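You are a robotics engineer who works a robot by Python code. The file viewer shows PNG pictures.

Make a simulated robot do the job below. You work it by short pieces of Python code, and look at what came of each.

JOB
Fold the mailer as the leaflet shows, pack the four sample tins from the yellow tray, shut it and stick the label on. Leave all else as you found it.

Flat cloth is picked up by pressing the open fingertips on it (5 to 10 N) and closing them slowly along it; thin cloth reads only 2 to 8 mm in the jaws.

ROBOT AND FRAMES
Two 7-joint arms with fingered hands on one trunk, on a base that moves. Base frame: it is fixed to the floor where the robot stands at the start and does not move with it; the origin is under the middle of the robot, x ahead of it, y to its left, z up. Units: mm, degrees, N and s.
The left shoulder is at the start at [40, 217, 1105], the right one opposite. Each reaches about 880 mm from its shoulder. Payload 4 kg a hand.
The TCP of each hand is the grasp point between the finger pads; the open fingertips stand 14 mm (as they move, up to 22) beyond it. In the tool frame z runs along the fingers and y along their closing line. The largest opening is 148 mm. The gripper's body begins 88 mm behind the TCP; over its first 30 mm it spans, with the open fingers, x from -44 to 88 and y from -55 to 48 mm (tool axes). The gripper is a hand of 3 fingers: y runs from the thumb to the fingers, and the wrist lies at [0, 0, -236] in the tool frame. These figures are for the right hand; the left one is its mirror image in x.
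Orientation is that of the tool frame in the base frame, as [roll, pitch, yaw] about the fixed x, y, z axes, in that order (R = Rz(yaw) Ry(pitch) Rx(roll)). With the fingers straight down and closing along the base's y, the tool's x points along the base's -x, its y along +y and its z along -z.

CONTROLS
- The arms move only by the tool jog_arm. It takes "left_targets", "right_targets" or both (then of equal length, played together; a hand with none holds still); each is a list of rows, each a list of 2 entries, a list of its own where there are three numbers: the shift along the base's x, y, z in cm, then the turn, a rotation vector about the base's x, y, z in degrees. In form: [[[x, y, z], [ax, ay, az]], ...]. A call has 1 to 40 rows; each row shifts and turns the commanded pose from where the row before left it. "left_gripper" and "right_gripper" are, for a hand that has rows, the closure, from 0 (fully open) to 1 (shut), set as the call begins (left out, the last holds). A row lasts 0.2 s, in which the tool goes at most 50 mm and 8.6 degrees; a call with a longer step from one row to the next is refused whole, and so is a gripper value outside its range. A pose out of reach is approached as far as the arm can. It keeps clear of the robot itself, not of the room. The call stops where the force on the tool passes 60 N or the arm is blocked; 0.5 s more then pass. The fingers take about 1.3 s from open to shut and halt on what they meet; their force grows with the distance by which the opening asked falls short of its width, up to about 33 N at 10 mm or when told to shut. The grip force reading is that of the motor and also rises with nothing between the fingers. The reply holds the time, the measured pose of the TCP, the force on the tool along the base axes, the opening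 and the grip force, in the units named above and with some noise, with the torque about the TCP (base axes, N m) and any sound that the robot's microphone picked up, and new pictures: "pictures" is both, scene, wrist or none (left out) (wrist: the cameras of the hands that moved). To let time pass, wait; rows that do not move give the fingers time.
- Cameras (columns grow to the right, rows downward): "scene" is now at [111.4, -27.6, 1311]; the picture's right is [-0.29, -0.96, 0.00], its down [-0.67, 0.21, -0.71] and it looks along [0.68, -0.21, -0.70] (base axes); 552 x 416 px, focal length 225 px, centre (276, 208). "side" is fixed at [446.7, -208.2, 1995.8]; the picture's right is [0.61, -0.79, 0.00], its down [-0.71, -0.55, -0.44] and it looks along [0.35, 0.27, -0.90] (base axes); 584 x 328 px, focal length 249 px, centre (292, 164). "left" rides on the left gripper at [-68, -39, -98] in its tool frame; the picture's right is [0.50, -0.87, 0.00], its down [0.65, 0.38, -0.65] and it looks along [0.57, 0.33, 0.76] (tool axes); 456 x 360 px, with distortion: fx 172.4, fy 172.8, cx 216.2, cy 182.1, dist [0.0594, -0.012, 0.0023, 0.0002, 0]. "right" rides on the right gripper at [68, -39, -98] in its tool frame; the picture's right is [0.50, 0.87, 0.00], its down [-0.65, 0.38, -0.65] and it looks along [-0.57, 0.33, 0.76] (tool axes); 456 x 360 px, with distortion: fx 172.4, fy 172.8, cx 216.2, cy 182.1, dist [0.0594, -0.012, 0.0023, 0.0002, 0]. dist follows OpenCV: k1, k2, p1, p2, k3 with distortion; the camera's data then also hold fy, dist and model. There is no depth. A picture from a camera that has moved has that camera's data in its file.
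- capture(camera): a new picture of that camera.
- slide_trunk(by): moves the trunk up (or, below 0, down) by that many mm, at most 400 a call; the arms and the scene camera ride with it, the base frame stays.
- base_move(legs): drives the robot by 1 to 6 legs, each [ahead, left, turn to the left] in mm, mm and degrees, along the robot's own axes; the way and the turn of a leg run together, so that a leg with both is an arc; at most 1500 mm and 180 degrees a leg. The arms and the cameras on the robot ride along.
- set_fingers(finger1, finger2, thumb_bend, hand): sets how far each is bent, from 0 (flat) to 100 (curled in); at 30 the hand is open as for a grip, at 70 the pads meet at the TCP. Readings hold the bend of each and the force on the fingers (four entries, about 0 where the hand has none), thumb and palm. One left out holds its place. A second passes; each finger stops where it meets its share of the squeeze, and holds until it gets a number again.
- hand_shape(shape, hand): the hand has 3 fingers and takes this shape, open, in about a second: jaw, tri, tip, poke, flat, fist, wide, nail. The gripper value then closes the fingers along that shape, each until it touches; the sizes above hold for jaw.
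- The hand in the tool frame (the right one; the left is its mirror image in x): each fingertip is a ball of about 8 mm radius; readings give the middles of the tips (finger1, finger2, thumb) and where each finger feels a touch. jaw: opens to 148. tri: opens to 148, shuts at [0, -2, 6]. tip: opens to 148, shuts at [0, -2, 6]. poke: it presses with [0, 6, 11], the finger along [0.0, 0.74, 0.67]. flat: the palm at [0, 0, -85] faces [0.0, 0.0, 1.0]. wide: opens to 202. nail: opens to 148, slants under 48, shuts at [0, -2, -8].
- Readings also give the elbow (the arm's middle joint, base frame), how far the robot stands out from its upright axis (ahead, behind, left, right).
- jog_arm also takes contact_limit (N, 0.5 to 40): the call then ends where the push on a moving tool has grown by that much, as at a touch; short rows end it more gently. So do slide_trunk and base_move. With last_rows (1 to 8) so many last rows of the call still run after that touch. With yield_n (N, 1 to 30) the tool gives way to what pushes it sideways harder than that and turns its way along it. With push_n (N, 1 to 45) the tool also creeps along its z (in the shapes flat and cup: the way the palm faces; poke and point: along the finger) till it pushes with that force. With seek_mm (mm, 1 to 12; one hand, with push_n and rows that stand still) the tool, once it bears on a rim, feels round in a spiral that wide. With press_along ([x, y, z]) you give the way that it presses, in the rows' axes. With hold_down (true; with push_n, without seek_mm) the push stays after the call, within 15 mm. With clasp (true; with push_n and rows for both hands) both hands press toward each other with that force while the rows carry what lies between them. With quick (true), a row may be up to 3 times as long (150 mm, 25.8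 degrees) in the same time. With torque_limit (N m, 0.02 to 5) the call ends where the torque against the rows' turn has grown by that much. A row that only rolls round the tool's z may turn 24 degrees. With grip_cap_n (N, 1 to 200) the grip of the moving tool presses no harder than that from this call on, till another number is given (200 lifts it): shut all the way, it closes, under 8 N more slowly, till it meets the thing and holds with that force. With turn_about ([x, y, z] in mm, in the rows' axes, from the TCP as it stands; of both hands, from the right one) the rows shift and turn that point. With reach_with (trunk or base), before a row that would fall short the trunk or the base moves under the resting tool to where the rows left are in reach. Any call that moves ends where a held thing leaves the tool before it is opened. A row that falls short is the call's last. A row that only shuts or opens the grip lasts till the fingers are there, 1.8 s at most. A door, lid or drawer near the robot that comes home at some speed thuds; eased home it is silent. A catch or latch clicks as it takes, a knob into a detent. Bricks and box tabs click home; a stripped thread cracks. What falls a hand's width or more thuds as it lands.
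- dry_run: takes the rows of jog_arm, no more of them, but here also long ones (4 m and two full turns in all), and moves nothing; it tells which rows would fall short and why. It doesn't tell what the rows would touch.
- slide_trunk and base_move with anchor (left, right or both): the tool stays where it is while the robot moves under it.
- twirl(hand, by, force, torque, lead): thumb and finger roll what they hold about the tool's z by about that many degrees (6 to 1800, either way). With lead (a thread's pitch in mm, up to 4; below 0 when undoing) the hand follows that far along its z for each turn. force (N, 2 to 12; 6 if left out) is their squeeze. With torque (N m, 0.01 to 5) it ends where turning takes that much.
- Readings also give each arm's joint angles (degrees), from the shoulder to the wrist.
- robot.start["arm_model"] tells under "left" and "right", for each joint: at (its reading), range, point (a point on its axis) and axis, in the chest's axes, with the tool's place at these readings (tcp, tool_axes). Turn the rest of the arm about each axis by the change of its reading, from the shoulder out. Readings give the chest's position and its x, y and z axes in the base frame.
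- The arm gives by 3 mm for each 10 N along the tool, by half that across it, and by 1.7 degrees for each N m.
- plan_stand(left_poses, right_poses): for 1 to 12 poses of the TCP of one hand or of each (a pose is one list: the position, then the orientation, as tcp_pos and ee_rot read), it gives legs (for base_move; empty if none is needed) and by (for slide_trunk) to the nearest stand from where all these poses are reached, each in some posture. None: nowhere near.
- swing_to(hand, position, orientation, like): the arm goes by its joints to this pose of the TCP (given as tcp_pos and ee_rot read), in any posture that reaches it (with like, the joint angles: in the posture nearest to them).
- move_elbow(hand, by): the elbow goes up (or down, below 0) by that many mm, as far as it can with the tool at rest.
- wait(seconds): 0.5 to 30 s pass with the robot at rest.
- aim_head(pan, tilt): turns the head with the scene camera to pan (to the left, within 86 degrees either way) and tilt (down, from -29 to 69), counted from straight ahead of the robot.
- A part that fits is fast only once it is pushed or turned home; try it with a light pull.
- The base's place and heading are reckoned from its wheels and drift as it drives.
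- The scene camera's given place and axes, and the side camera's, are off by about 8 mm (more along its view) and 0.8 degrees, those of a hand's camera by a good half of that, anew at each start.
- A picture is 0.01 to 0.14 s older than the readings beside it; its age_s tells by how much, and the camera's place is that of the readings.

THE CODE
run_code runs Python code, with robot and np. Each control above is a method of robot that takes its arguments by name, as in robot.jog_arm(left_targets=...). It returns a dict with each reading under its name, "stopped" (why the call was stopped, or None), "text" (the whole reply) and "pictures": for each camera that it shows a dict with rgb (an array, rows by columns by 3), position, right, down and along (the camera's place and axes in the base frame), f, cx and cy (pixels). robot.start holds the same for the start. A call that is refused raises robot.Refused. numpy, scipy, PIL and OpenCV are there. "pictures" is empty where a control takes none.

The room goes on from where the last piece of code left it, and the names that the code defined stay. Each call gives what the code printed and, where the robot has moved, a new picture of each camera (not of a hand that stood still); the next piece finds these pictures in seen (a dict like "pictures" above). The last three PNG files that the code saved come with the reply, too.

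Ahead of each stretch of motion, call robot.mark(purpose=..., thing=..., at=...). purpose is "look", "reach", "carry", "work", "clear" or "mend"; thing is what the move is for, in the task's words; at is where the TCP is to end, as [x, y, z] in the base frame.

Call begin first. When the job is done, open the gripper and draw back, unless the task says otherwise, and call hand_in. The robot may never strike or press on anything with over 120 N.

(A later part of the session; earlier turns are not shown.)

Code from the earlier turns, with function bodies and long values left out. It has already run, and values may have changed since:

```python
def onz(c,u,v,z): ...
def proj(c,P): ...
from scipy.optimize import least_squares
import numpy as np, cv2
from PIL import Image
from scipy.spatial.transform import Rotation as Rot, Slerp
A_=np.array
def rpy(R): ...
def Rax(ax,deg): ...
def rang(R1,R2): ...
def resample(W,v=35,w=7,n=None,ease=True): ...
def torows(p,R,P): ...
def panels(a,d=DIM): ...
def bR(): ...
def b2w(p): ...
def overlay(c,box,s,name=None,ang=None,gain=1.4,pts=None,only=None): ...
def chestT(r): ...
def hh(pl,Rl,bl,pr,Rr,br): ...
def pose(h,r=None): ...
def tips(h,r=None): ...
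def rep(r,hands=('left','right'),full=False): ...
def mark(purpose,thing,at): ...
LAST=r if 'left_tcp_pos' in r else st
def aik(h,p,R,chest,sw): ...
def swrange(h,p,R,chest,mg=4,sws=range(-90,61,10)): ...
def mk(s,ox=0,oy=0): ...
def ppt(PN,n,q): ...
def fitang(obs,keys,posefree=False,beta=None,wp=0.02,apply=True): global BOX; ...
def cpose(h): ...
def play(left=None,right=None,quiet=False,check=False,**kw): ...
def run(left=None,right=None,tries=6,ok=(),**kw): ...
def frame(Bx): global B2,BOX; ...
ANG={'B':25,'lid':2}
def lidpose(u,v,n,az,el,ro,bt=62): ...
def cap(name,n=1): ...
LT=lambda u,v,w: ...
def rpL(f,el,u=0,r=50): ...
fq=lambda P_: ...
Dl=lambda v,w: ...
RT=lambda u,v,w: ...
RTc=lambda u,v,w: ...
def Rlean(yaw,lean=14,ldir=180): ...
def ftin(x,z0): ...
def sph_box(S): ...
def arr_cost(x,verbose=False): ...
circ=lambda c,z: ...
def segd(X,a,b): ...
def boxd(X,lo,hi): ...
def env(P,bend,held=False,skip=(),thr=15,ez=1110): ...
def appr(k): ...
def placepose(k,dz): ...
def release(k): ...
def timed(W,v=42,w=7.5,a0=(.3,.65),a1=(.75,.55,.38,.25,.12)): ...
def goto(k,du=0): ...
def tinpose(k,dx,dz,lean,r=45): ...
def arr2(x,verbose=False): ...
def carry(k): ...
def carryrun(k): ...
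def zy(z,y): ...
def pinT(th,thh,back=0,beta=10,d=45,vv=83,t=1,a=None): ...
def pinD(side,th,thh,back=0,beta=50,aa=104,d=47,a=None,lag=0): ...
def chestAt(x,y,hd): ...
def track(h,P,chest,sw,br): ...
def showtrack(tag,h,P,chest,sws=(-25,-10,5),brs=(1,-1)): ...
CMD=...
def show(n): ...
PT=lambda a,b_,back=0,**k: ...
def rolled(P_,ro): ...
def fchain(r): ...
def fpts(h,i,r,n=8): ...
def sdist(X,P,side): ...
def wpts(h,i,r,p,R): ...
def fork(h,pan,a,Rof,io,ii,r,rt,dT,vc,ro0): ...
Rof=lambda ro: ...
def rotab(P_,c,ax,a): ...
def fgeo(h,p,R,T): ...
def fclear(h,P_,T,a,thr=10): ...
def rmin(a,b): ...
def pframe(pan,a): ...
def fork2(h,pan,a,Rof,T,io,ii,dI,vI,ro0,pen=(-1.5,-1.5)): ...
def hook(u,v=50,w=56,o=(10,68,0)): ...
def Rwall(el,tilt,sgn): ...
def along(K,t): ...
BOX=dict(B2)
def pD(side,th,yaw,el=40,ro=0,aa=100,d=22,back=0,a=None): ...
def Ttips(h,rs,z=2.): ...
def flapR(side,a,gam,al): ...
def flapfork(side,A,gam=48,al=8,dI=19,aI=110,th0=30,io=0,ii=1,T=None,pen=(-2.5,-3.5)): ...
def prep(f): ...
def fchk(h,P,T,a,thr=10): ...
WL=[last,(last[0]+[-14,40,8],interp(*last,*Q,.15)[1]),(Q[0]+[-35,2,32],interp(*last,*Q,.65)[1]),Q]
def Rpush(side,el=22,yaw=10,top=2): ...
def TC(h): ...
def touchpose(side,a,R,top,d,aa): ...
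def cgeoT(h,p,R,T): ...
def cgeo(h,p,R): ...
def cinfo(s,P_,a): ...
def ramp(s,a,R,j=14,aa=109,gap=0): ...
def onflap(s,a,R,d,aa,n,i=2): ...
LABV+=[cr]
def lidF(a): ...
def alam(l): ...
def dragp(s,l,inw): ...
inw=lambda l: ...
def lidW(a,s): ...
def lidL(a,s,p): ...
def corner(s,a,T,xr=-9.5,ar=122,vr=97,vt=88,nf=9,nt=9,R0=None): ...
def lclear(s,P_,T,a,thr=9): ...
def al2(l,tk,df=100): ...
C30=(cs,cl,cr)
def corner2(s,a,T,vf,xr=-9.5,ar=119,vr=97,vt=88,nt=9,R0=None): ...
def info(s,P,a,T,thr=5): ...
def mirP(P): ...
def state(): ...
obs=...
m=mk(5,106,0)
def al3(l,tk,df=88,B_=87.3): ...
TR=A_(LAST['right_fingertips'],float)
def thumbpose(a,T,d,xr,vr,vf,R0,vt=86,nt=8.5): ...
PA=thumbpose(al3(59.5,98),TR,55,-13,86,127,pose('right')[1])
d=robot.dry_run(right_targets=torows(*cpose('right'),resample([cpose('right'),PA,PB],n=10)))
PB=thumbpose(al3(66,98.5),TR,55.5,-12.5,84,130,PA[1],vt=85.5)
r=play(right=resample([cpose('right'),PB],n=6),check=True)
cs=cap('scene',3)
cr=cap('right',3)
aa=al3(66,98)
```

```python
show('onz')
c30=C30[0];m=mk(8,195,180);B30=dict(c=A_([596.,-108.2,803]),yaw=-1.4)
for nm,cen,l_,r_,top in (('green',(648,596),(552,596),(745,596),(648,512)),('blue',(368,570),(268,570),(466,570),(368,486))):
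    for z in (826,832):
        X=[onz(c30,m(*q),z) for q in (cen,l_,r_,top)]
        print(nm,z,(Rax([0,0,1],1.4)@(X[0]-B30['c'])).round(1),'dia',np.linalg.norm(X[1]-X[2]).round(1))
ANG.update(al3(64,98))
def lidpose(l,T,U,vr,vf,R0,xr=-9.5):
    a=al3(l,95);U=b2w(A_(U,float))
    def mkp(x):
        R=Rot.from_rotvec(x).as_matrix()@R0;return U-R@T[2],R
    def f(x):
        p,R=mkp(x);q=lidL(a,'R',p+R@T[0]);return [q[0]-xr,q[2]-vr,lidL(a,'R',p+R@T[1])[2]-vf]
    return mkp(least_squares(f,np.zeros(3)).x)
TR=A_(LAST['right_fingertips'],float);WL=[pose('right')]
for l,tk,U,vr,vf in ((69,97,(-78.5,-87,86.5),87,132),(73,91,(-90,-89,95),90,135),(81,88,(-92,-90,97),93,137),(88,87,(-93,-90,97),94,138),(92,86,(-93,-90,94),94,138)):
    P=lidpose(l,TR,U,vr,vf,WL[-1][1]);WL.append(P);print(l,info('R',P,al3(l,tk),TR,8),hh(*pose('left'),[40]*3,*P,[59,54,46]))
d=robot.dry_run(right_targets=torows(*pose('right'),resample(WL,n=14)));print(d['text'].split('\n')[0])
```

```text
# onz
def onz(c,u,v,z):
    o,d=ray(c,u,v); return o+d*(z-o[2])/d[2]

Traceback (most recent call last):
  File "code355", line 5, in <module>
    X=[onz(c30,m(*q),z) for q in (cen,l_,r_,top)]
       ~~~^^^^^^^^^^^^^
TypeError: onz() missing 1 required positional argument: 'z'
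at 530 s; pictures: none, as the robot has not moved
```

```python
for nm,cen,l_,r_,top in (('green',(648,596),(552,596),(745,596),(648,512)),('blue',(368,570),(268,570),(466,570),(368,486))):
    for z in (826,832):
        X=[onz(c30,*m(*q),z) for q in (cen,l_,r_,top)]
        print(nm,z,(Rax([0,0,1],1.4)@(X[0]-B30['c'])).round(1),'dia',np.linalg.norm(X[1]-X[2]).round(1))
ANG.update(al3(64,98))
def lidpose(l,T,U,vr,vf,R0,xr=-9.5):
    a=al3(l,95);U=b2w(A_(U,float))
    def mkp(x):
        R=Rot.from_rotvec(x).as_matrix()@R0;return U-R@T[2],R
    def f(x):
        p,R=mkp(x);q=lidL(a,'R',p+R@T[0]);return [q[0]-xr,q[2]-vr,lidL(a,'R',p+R@T[1])[2]-vf]
    return mkp(least_squares(f,np.zeros(3)).x)
TR=A_(LAST['right_fingertips'],float);WL=[pose('right')]
for l,tk,U,vr,vf in ((69,97,(-78.5,-87,86.5),87,132),(73,91,(-90,-89,95),90,135),(81,88,(-92,-90,97),93,137),(88,87,(-93,-90,97),94,138),(92,86,(-93,-90,94),94,138)):
    P=lidpose(l,TR,U,vr,vf,WL[-1][1]);WL.append(P);print(l,info('R',P,al3(l,tk),TR,8),hh(*pose('left'),[40]*3,*P,[59,54,46]))
d=robot.dry_run(right_targets=torows(*pose('right'),resample(WL,n=14)));print(d['text'].split('\n')[0])
```

```text
green 826 [-24.3 -21.9  23. ] dia 58.7
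green 832 [-28.1 -21.8  29. ] dia 57.9
blue 826 [-13.7  64.1  23. ] dia 60.9
blue 832 [-17.6  63.   29. ] dia 60.1
69 p [ 587. -212.  908.] z [ 0.3  0.6 -0.8] tips [[-8.0, -87.0, 118.0], [-6.0, -132.0, 86.0], [-79.0, -87.0, 86.0]] d 44 {'lid:f0': (0.5, 23), 'SR:f1': (7.4, 23), 'F:f2': (5.2, 23), 'tuck:f2': (1.6, 23)} (87, 'f2.1', 'tip0')
73 p [ 578. -215.  906.] z [ 0.2  0.6 -0.8] tips [[-15.0, -90.0, 113.0], [-20.0, -135.0, 81.0], [-90.0, -89.0, 95.0]] d 30 {'lid:f0': (0.5, 23), 'SR:f1': (7.6, 23)} (94, 'f2.1', 'tip0')
81 p [ 576. -217.  896.] z [ 0.1  0.6 -0.8] tips [[-14.0, -93.0, 99.0], [-28.0, -137.0, 68.0], [-92.0, -90.0, 97.0]] d 5 {'lid:f0': (0.5, 23)} (88, 'cam', 'f0.0')
88 p [ 573. -218.  888.] z [-0.1  0.6 -0.8] tips [[-16.0, -94.0, 87.0], [-34.0, -138.0, 59.0], [-93.0, -90.0, 97.0]] d -15 {'lid:f0': (0.5, 23), 'DR:f0': (7.8, 21)} (86, 'cam', 'f0.0')
92 p [ 573. -218.  882.] z [-0.1  0.6 -0.8] tips [[-17.0, -94.0, 81.0], [-36.0, -138.0, 53.0], [-93.0, -90.0, 94.0]] d -24 {'lid:f0': (0.5, 23), 'DR:f0': (7.6, 21), 'IR:f0': (7.2, 21)} (84, 'f2.1', 'f0.1')
every row is in reach
at 530 s; pictures: scene, side
```

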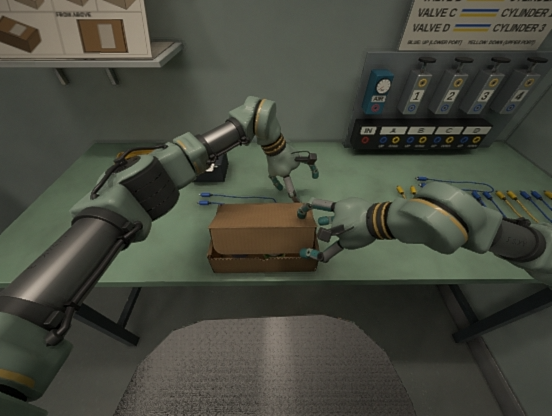

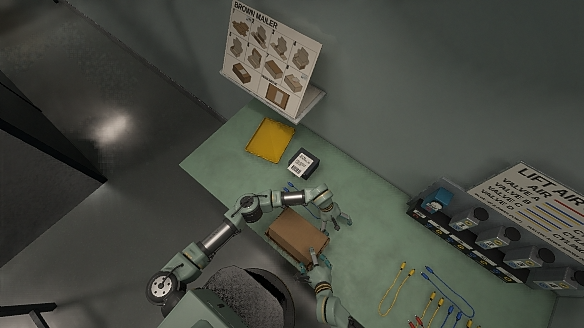

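```python
mark('work','mailer lid',WL[3][0])
CMD['right']=cpose('right')
PP_=resample([cpose('right'),WL[1]],n=4,ease=False)+resample(WL[1:4],n=6)
r=run(right=PP_,check=True,tries=8)
rep(r,['left'])
print(LAST['left_fingertips'],LAST['right_fingertips'])
cs=cap('scene',3);cr=cap('right',3)
aa=al3(81,88)
overlay(cs,(195,180,335,290),8,'a.png',ang=aa,gain=1.8)
overlay(cr,(0,0,456,360),2.5,'c.png',ang=aa,gain=1.6)
```

```text
t 532.1 stopped: None
  right p [578.6, -216.9, 899.3] rot [-167.4, -35.5, 64.9] F [-1.2, 0.0, 4.5] T [0.09, -0.07, 0.01] w 60.0 gf 1.9 bend [61.0, 54.0, 46.0] ff [4.0, 0.0, 0.0, 0.1, 0.1, 0.0]
    q [62.0, 49.6, -54.9, 122.2, -112.5, 89.2, -119.2] elbow [427.0, -586.0, 1000.2] tips(box) [[-13.5, -96.0, 99.5], [-24.8, -136.3, 70.5], [-88.5, -90.7, 101.6]]
  >> right_touch: [[16.9, 17.6, 16.4], -, -]
  >> right joints allow a turn about the tool's z of: [330.0, -50.0]
   cmd-meas right [-2.8 -0.  -3.5] 1.4
t 532.1 stopped: None
  left p [769.3, -201.8, 862.2] rot [177.4, 25.2, 86.7] F [-0.6, -0.5, 0.3] T [0.01, -0.02, 0.02] w 110.5 gf 0.1 bend [41.0, 40.0, 40.0] ff [0.1, 0.0, 0.0, 0.1, 0.0, 0.0]
    q [81.4, 1.4, -75.0, 52.8, -117.3, 90.7, -161.3] elbow [558.7, 91.1, 1056.2] tips(box) [[186.1, -143.5, 77.9], [191.2, -45.8, 30.9], [94.6, -94.1, 50.9]]
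  >> right_touch: [[16.9, 17.6, 16.4], -, -]
  >> right joints allow a turn about the tool's z of: [330.0, -50.0]
[[-53.4, 30.5, 5.9], [55.1, 32.0, 6.8], [-0.3, -62.9, 6.5]] [[19.6, 13.7, 7.2], [-30.9, 19.5, 5.5], [0.0, -58.9, 6.5]]
at 532 s; pictures: scene, right, side, a.png, c.png
```

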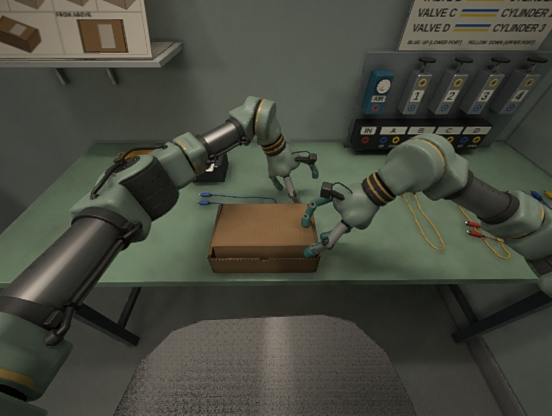

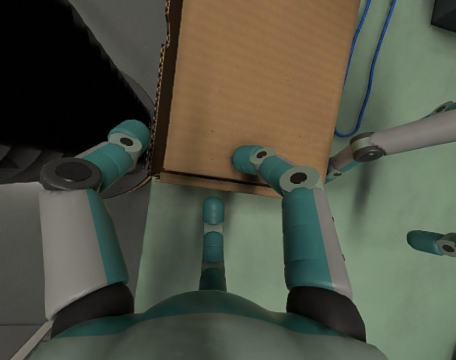

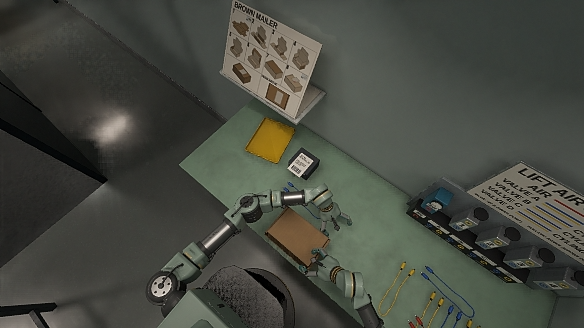

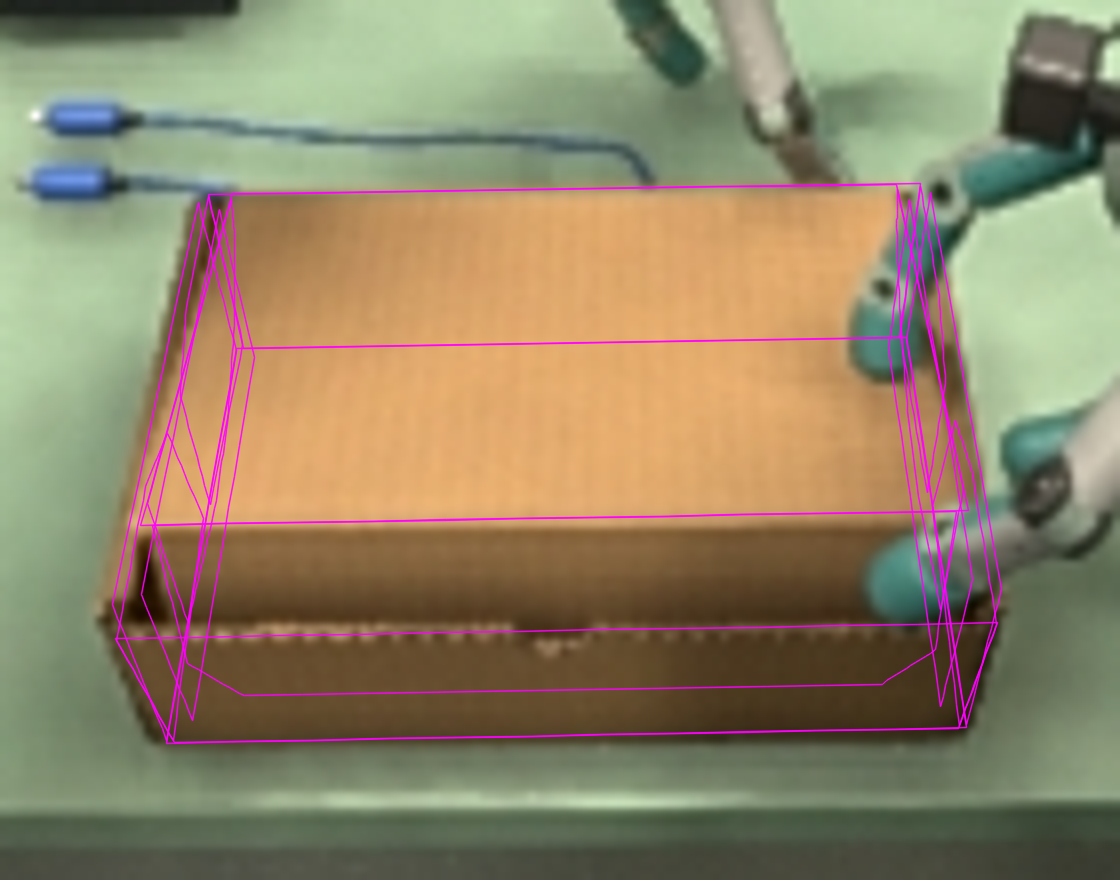

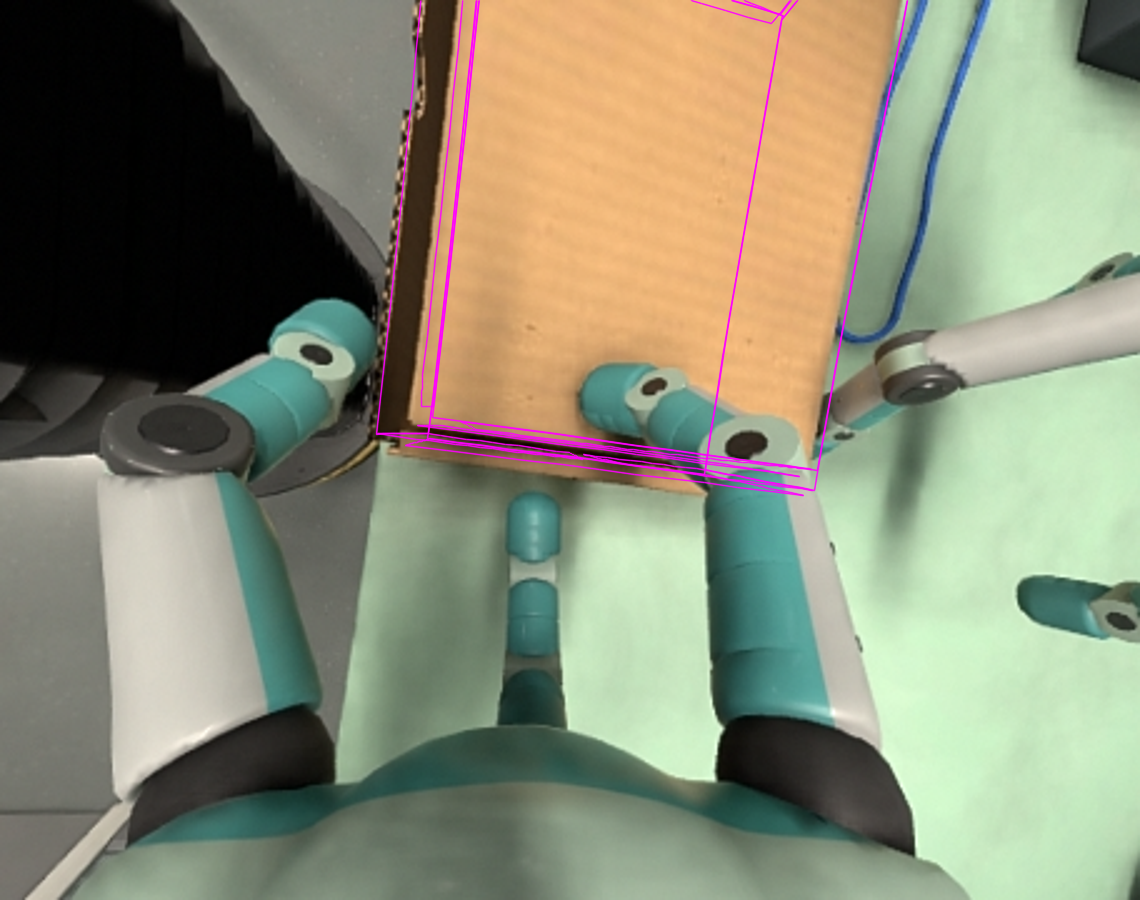

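```python
end=(WL[5][0]+A_([0,0,-7.]),WL[5][1])
mark('work','mailer lid',end[0])
PP_=resample([cpose('right'),WL[4],WL[5],end],n=8,ease=False)
r=play(right=PP_,check=True,contact_limit=6)
print(LAST['left_fingertips'],LAST['right_fingertips'])
cs=cap('scene',3);cr=cap('right',3)
aa=al3(90,87)
overlay(cs,(195,180,335,290),8,'a.png',ang=aa,gain=1.8,only=('lid','F','SL','SR'))
overlay(cr,(0,0,456,360),2.5,'c.png',ang=aa,gain=1.3,only=('lid','F'))
```

```text
t 534.7 stopped: stopped in row 8 (right hand): the force on the tool changed by as much as was asked; the commanded pose now lies on the row's line, as far along as the tool got
  right p [575.7, -216.6, 885.3] rot [-155.7, -30.3, 58.0] F [1.6, 0.6, 9.3] T [0.2, -0.23, -0.02] w 61.5 gf 5.0 bend [59.0, 54.0, 46.0] ff [9.5, 0.0, 0.0, 0.0, 0.0, 0.0]
    q [62.0, 47.5, -56.8, 114.7, -106.8, 93.2, -121.4] elbow [436.3, -575.6, 992.6] tips(box) [[-14.1, -92.0, 82.0], [-33.0, -136.1, 55.5], [-89.2, -90.0, 98.1]]
  >> right_touch: [[22.1, 17.7, 17.0], -, -]
  >> right joints allow a turn about the tool's z of: [330.0, -50.0]
  >> stopped in row 8 (right hand): the force on the tool changed by as much as was asked; the commanded pose now lies on the row's line, as far along as the tool got
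[[-53.4, 30.5, 5.9], [55.1, 32.0, 6.8], [-0.3, -62.9, 6.5]] [[23.6, 14.1, 9.1], [-30.9, 19.5, 5.5], [0.0, -58.9, 6.5]]
at 535 s; pictures: scene, right, side, a.png, c.png
```

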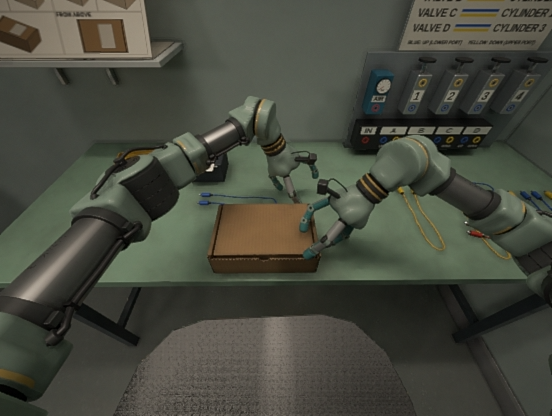

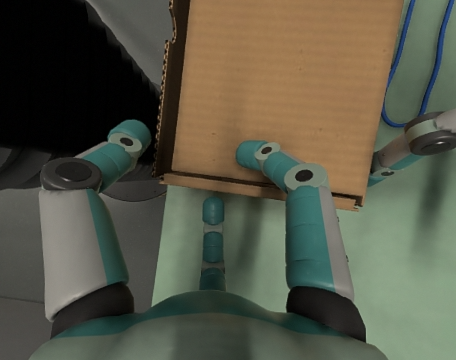

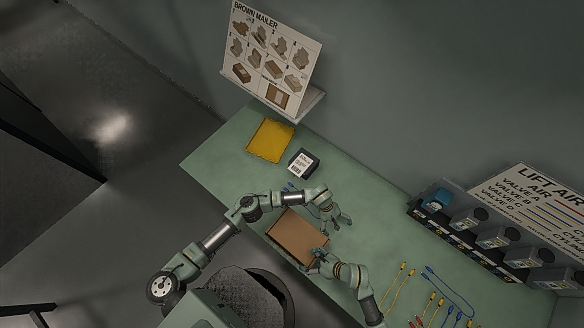

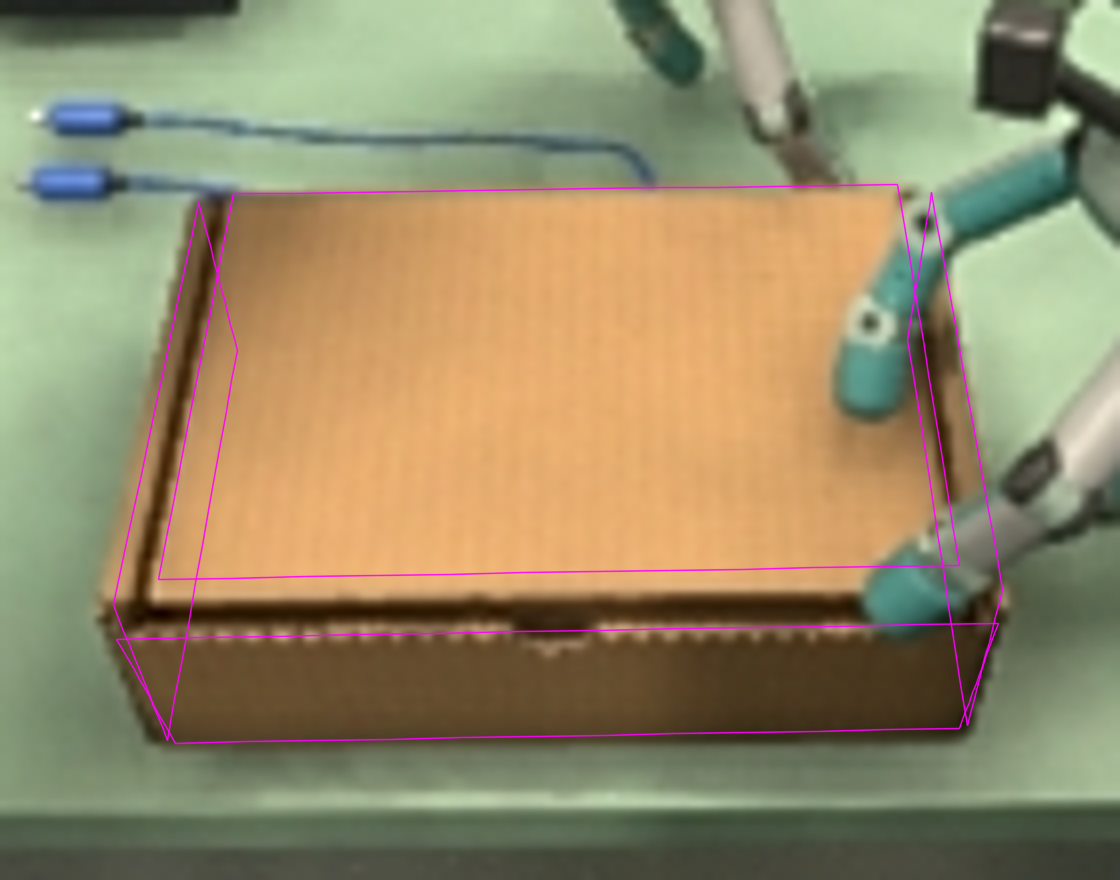

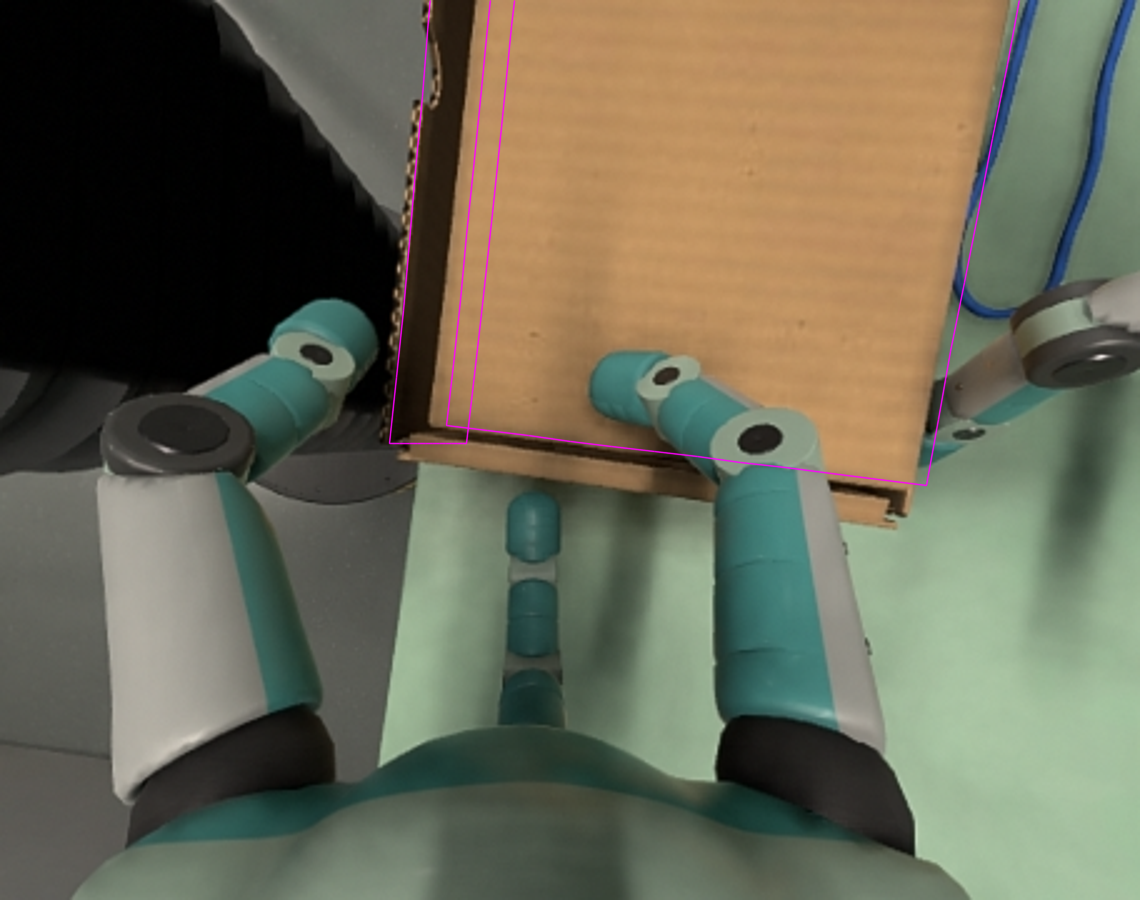

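```python
Lc=A_([910,95,862.])
ims=[];print(len(LABV))
for i,c in enumerate(LABV+[C30[0]]):
    uv=proj(c,Lc[None])[0];d=np.linalg.norm(Lc-c['position']);print(i,uv.round(0),d.round(0),np.round(c['position']))
def labcrop(c,half=None,size=560,gain=1.2):
    uv=proj(c,Lc[None])[0];d=np.linalg.norm(Lc-c['position']);half=half or int(125*c['f']/d*1.15)
    x0,y0=int(uv[0])-half,int(uv[1])-half
    im=np.clip(np.float32(c['rgb'])*gain,0,255).astype(np.uint8)
    return np.array(Image.fromarray(im).crop((x0,y0,x0+2*half,y0+2*half)).resize((size,size),Image.BICUBIC)),(x0,y0,size/(2*half))
CR=[labcrop(c,size=380) for c in LABV+[C30[0]]]
n=len(CR);rows=[np.hstack([CR[j][0] if j<n else np.zeros((380,380,3),np.uint8) for j in range(i,i+3)]) for i in range(0,n,3)]
Image.fromarray(np.vstack(rows)).save('a.png');print([c[1] for c in CR])
```

```text
8
0 [336.  47.] 312.0 [ 635.  132. 1005.]
1 [169.  44.] 548.0 [ 813. -403. 1070.]
2 [-20. -61.] 291.0 [ 713.  159. 1066.]
3 [195.  75.] 560.0 [ 719. -390. 1067.]
4 [205.  49.] 541.0 [ 672. -348. 1061.]
5 [222.  17.] 523.0 [ 679. -329. 1063.]
6 [346.  61.] 541.0 [ 592. -280. 1088.]
7 [333.  96.] 564.0 [ 512. -255. 1054.]
8 [204. 162.] 800.0 [ 274. -117. 1300.]
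[(256, -33, 2.4050632911392404), (124, -2, 4.222222222222222), (-104, -146, 2.235294117647059), (150, 30, 4.318181818181818), (159, 3, 4.222222222222222), (174, -31, 4.042553191489362), (300, 16, 4.222222222222222), (289, 53, 4.4186046511627906), (163, 122, 4.75)]
at 535 s; pictures: a.png
```

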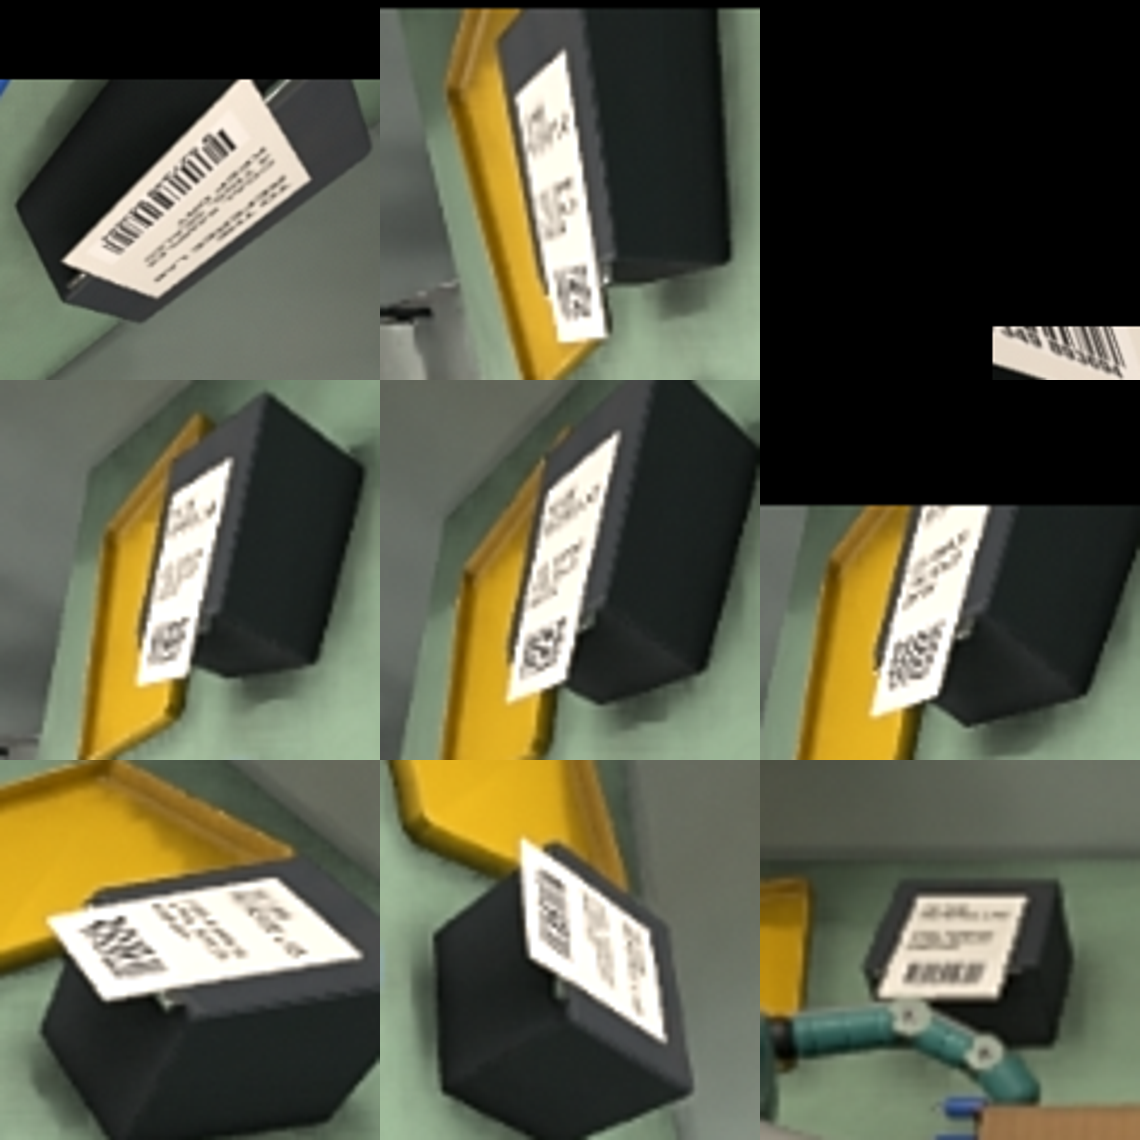

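```python
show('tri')
PV=LABV+[C30[0]]
def px_(i,x,y):
    x0,y0,s=CR[i][1];return (x0+(x-380*(i%3))/s-0.5,y0+(y-380*(i//3))/s-0.5)
OB={'NL':{6:(47,917),7:(521,838),8:(879,998),3:(137,686),4:(507,702),1:(560,342),5:(872,716)},
'NR':{6:(105,1001),7:(526,960),8:(1000,998),3:(187,679),4:(559,685),1:(607,338),0:(63,261),5:(935,698)},
'FR':{6:(364,956),7:(667,1042),8:(1028,897),3:(234,458),4:(620,430),1:(565,48),0:(157,297)},
'FL':{6:(277,877),7:(651,920),8:(914,895),3:(186,483),1:(515,97),0:(312,181)},
'dTFR':{6:(186,1012),7:(567,1010),8:(1037,975),0:(62,300)},'dTFL':{6:(92,890),7:(553,843),8:(865,972)},'dTBR':{7:(693,1090),8:(1057,880),3:(267,393),0:(140,323)},
'dBFL':{6:(42,1033),7:(435,935),3:(228,678),4:(600,704)},'dBFR':{7:(442,1090),8:(1054,1043),3:(316,662),4:(705,670),0:(17,207)}}
LP={}
for k,O in OB.items():
    f=lambda X:np.concatenate([proj(PV[i],X[None])[0]-px_(i,*q) for i,q in O.items()])
    s_=least_squares(f,Lc,loss='soft_l1');LP[k]=s_.x;print(k,s_.x.round(1),'rms',np.sqrt(np.mean(s_.fun**2)).round(2))
for a,b in (('NL','NR'),('FL','FR'),('NL','FL'),('NR','FR')):
    d=LP[b]-LP[a];print(a,b,np.linalg.norm(d).round(1),np.degrees(np.arctan2(d[1],d[0])).round(1))
```

```text
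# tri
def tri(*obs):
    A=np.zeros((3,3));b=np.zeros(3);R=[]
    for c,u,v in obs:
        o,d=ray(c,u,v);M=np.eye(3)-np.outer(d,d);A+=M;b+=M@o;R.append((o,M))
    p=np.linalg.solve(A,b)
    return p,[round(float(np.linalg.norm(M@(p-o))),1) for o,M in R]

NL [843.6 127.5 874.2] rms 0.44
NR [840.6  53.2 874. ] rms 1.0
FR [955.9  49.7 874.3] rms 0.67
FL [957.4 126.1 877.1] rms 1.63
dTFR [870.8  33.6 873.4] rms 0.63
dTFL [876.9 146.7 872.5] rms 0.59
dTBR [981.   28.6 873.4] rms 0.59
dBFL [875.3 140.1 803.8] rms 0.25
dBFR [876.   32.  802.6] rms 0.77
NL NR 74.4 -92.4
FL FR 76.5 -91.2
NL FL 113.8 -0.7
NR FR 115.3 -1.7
at 535 s; pictures: none, as the robot has not moved
```

```python
cs=cap('scene',8);cd=cap('side',8)
overlay(cs,(0,0,160,70),7,'a.png',ang=False,gain=1.4)
overlay(cd,(220,0,330,125),9,'b.png',ang=False,gain=1.4)
import os;print([f for f in os.listdir('.') if f.endswith('png')][:60])
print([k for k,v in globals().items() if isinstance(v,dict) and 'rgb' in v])
```

```text
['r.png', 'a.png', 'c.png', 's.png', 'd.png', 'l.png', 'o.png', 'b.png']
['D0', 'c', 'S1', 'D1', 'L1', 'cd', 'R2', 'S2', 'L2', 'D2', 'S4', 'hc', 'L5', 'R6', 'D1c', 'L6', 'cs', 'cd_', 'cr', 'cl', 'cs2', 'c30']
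at 535 s; pictures: a.png, b.png
```

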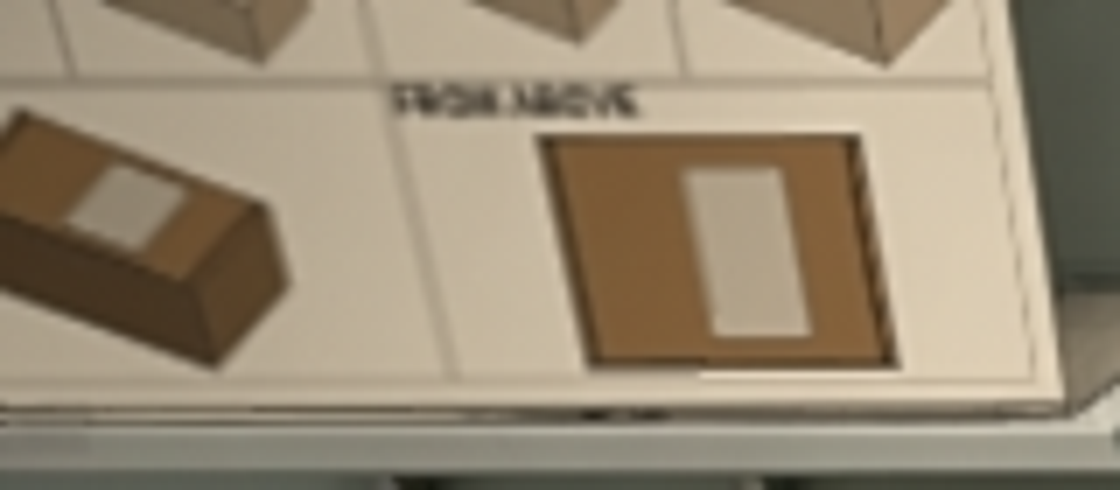

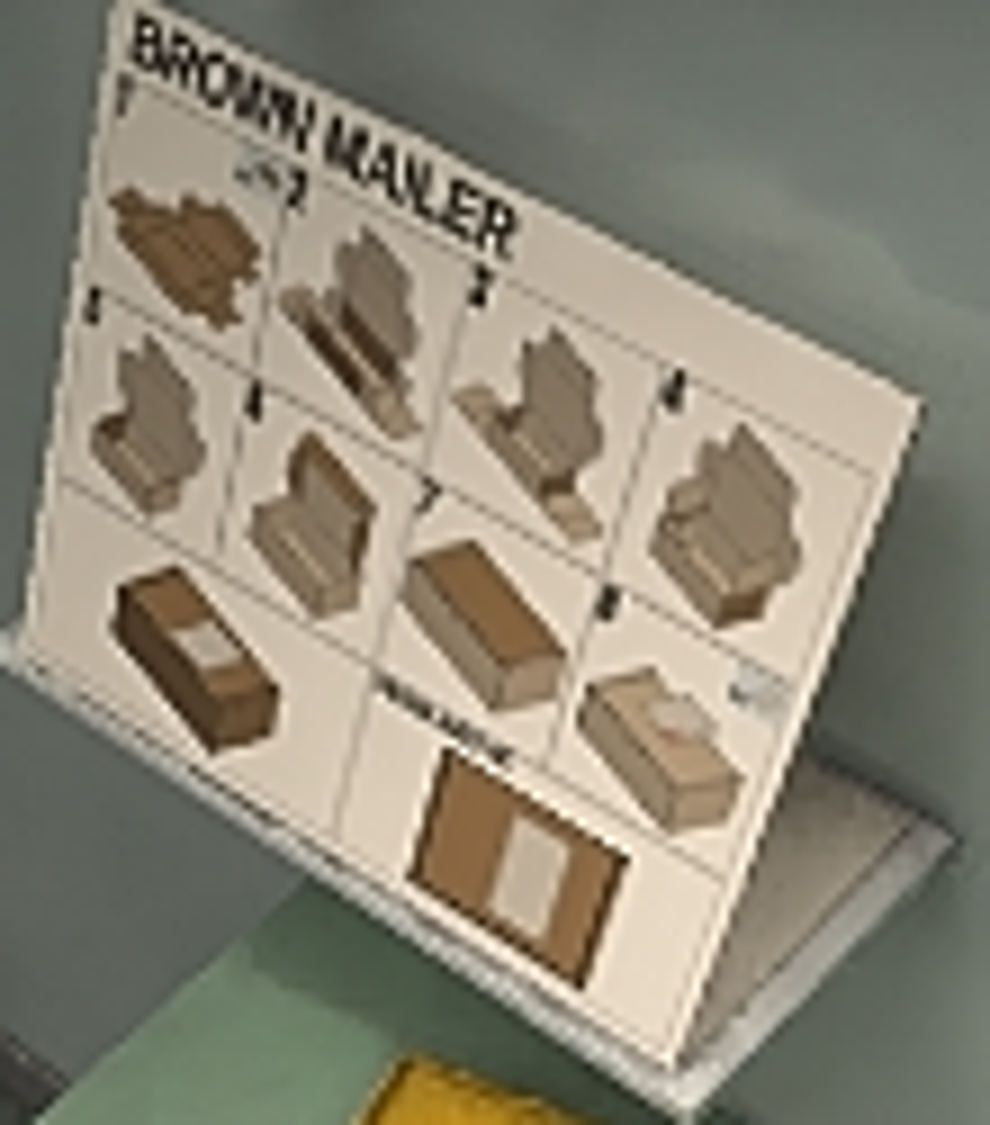

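```python
names=['S1','S2','S4','L1','L2','R2','hc','L5','R6','L6','cs2']
th=[]
for n in names:
    c=globals()[n];im=Image.fromarray(np.clip(np.float32(c['rgb'])*1.2,0,255).astype(np.uint8)).resize((300,230));th.append(np.array(im))
th.append(np.zeros_like(th[0]))
Image.fromarray(np.vstack([np.hstack(th[i:i+4]) for i in (0,4,8)])).save('a.png')
overlay(cd,(285,65,320,100),26,'b.png',ang=False,gain=1.4)
```

```text
at 535 s; pictures: a.png, b.png
```

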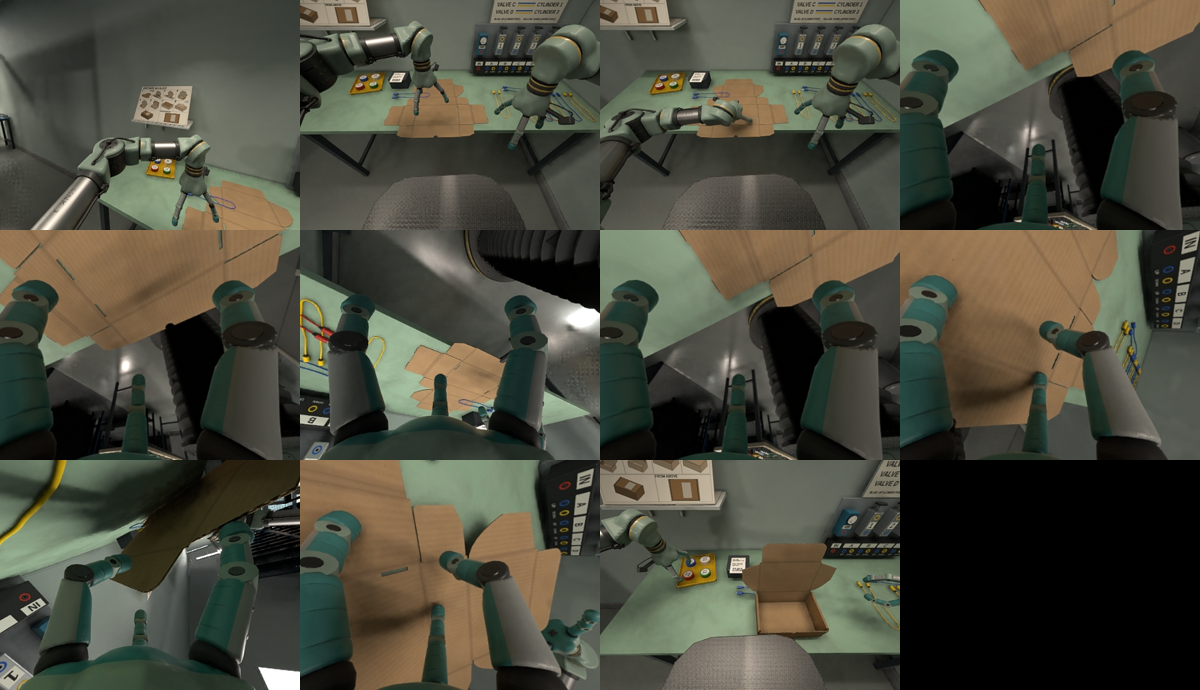

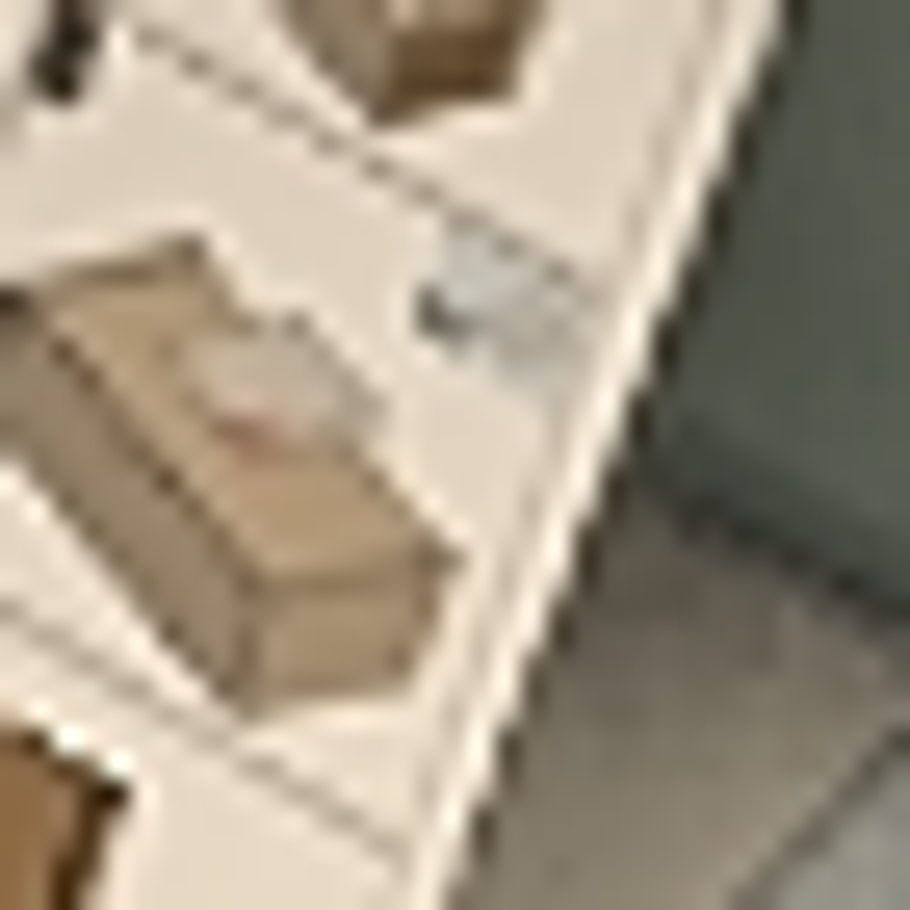

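```python
ANG.update(B=89.5,lid=92,tuck=86)
def Rlab(pitch,yaw,up=1):
    z=A_([np.cos(np.radians(pitch))*np.cos(np.radians(yaw)),np.cos(np.radians(pitch))*np.sin(np.radians(yaw)),-np.sin(np.radians(pitch))])
    x=A_([np.sin(np.radians(yaw)),-np.cos(np.radians(yaw)),0])*up;return np.stack([x,np.cross(z,x),z],1)
PG=(A_([850.,90,876.5]),Rlab(5,-1.6))
def placeP(pitch,L=107,uf=59.5,v=-19,gap=0.):
    R=Rlab(pitch,BOX['yaw']);return b2w(A_([uf,v,75.8+gap]))-R[:,2]*L,R
ch=chestT(LAST)
for db in (0,-70,-110,-140):
  for dz in (0,80):
    c_=(ch[0]+A_([db,0,dz]),ch[1]);print('base',db,'trunk',dz)
    print('   grasp',swrange('left',*PG,c_))
    for pt in (20,): print('   place',pt,swrange('left',*placeP(pt),c_))
ps=robot.plan_stand(left_poses=[list(PG[0])+list(rpy(PG[1])),list(placeP(20)[0])+list(rpy(placeP(20)[1]))]);print({k:v for k,v in ps.items() if k!='pictures'} if isinstance(ps,dict) else ps)
print([onz(cs,*mk(8,195,180)(*q),806).round(0) for q in ((45,118),(115,118),(28,185),(100,185),(650,165))])
```

```text
base 0 trunk 0
Traceback (most recent call last):
  File "code363", line 12, in <module>
    print('   grasp',swrange('left',*PG,c_))
                     ~~~~~~~^^^^^^^^^^^^^^^
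TypeError: 'dict' object is not callable
at 535 s; pictures: none, as the robot has not moved
```

```python
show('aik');print(type(swrange),type(aik))
import traceback
try: swrange('left',*PG,chestT(LAST))
except Exception: print(traceback.format_exc())
```

```text
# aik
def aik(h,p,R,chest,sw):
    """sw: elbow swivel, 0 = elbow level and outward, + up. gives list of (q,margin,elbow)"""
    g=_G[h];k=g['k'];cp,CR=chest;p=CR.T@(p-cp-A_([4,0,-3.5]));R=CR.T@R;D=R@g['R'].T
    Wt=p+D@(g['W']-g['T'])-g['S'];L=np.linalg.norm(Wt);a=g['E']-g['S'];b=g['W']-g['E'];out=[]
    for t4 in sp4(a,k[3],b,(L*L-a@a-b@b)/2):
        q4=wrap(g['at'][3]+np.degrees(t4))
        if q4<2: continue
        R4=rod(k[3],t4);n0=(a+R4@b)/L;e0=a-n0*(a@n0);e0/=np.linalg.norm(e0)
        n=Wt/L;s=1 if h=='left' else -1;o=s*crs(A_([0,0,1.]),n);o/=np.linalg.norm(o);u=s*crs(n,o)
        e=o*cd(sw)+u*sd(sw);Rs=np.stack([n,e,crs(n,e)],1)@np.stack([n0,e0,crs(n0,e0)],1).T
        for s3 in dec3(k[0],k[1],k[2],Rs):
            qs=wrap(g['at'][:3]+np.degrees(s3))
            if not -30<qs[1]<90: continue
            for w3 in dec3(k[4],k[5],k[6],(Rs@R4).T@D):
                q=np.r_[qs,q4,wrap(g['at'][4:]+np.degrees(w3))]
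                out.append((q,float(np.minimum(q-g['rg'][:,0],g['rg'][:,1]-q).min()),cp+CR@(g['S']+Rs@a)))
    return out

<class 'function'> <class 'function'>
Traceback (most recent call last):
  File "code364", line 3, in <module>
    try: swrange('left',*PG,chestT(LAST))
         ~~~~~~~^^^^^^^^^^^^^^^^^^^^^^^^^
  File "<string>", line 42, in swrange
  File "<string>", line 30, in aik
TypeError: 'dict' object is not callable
at 535 s; pictures: none, as the robot has not moved
```

```python
csd=cd;cd=lambda a:np.cos(np.radians(a))
for db in (0,-70,-110,-140):
  for dz in (0,80):
    c_=(ch[0]+A_([db,0,dz]),ch[1]);print('base',db,'trunk',dz)
    print('   grasp',swrange('left',*PG,c_))
    for pt in (20,): print('   place',pt,swrange('left',*placeP(pt),c_))
ps=robot.plan_stand(left_poses=[[float(x) for x in list(PG[0])+list(rpy(PG[1]))],[float(x) for x in list(placeP(20)[0])+list(rpy(placeP(20)[1]))]]);print(ps['text'] if isinstance(ps,dict) else ps)
print([onz(cs,*mk(8,195,180)(*q),806).round(0) for q in ((45,118),(115,118),(28,185),(100,185),(650,165))])
```

```text
base 0 trunk 0
   grasp + 55############33  - 7#############33 [56, 39, -78, 100, 137, 67, 75] [48, 37, -66, 100, -7, -63, -79]
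   place 20 + ####.........655  - ####.........622 [23, -6, -65, 139, 79, 141, -21] [23, -6, -65, 139, 9, -141, -91]
base 0 trunk 80
   grasp + 55############33  - 7#############33 [49, 36, -79, 89, 126, 62, 87] [42, 34, -67, 89, -23, -56, -70]
   place 20 + ######.......62.  - ######.......62. [24, 6, -75, 131, 88, 132, 7] [24, 6, -75, 131, 4, -132, -77]
base -70 trunk 0
   grasp + 55############33  - 7#############33 [61, 33, -79, 82, 142, 54, 82] [55, 31, -67, 82, -11, -51, -80]
   place 20 + ######6...6##555  - ######6...6##### [40, 3, -67, 130, 95, 144, -5] [48, 6, -74, 130, 44, -154, -52]
base -70 trunk 80
   grasp + 55############33  - 7#############33 [55, 28, -80, 70, 129, 49, 96] [49, 27, -68, 70, -28, -44, -67]
   place 20 + ##############55  - ###############3 [56, 11, -96, 123, 106, 146, 31] [56, 11, -96, 123, 42, -146, -33]
base -110 trunk 0
   grasp + 555###########33  - 7#############33 [64, 28, -79, 69, 143, 46, 87] [58, 26, -68, 69, -14, -43, -79]
   place 20 + #############555  - ################ [56, 9, -77, 124, 112, 143, 16] [72, 10, -93, 124, 60, -147, -28]
base -110 trunk 80
   grasp + 5##############3  - 7##############3 [58, 22, -80, 56, 127, 41, 105] [58, 22, -80, 56, -32, -41, -54]
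   place 20 + ##############55  - ###############3 [57, 12, -92, 117, 118, 131, 40] [57, 12, -92, 117, 33, -131, -45]
base -140 trunk 0
   grasp + 55#############3  - 7##############3 [66, 23, -80, 58, 143, 39, 93] [66, 23, -80, 58, -17, -39, -67]
   place 20 + ############5555  - ################ [57, 10, -75, 119, 122, 132, 24] [72, 12, -91, 119, 52, -134, -39]
base -140 trunk 80
   grasp + 5##############3  - 7##############3 [60, 16, -80, 41, 121, 33, 118] [60, 16, -80, 41, -42, -33, -45]
   place 20 + #############555  - ###############3 [50, 12, -81, 112, 122, 118, 38] [57, 12, -89, 112, 29, -122, -52]
legs: []
by: 0.0
[array([813., 101., 806.]), array([812.,  73., 806.]), array([775., 101., 806.]), array([774.,  73., 806.]), array([ 777., -139.,  806.])]
at 535 s; pictures: scene, side
```

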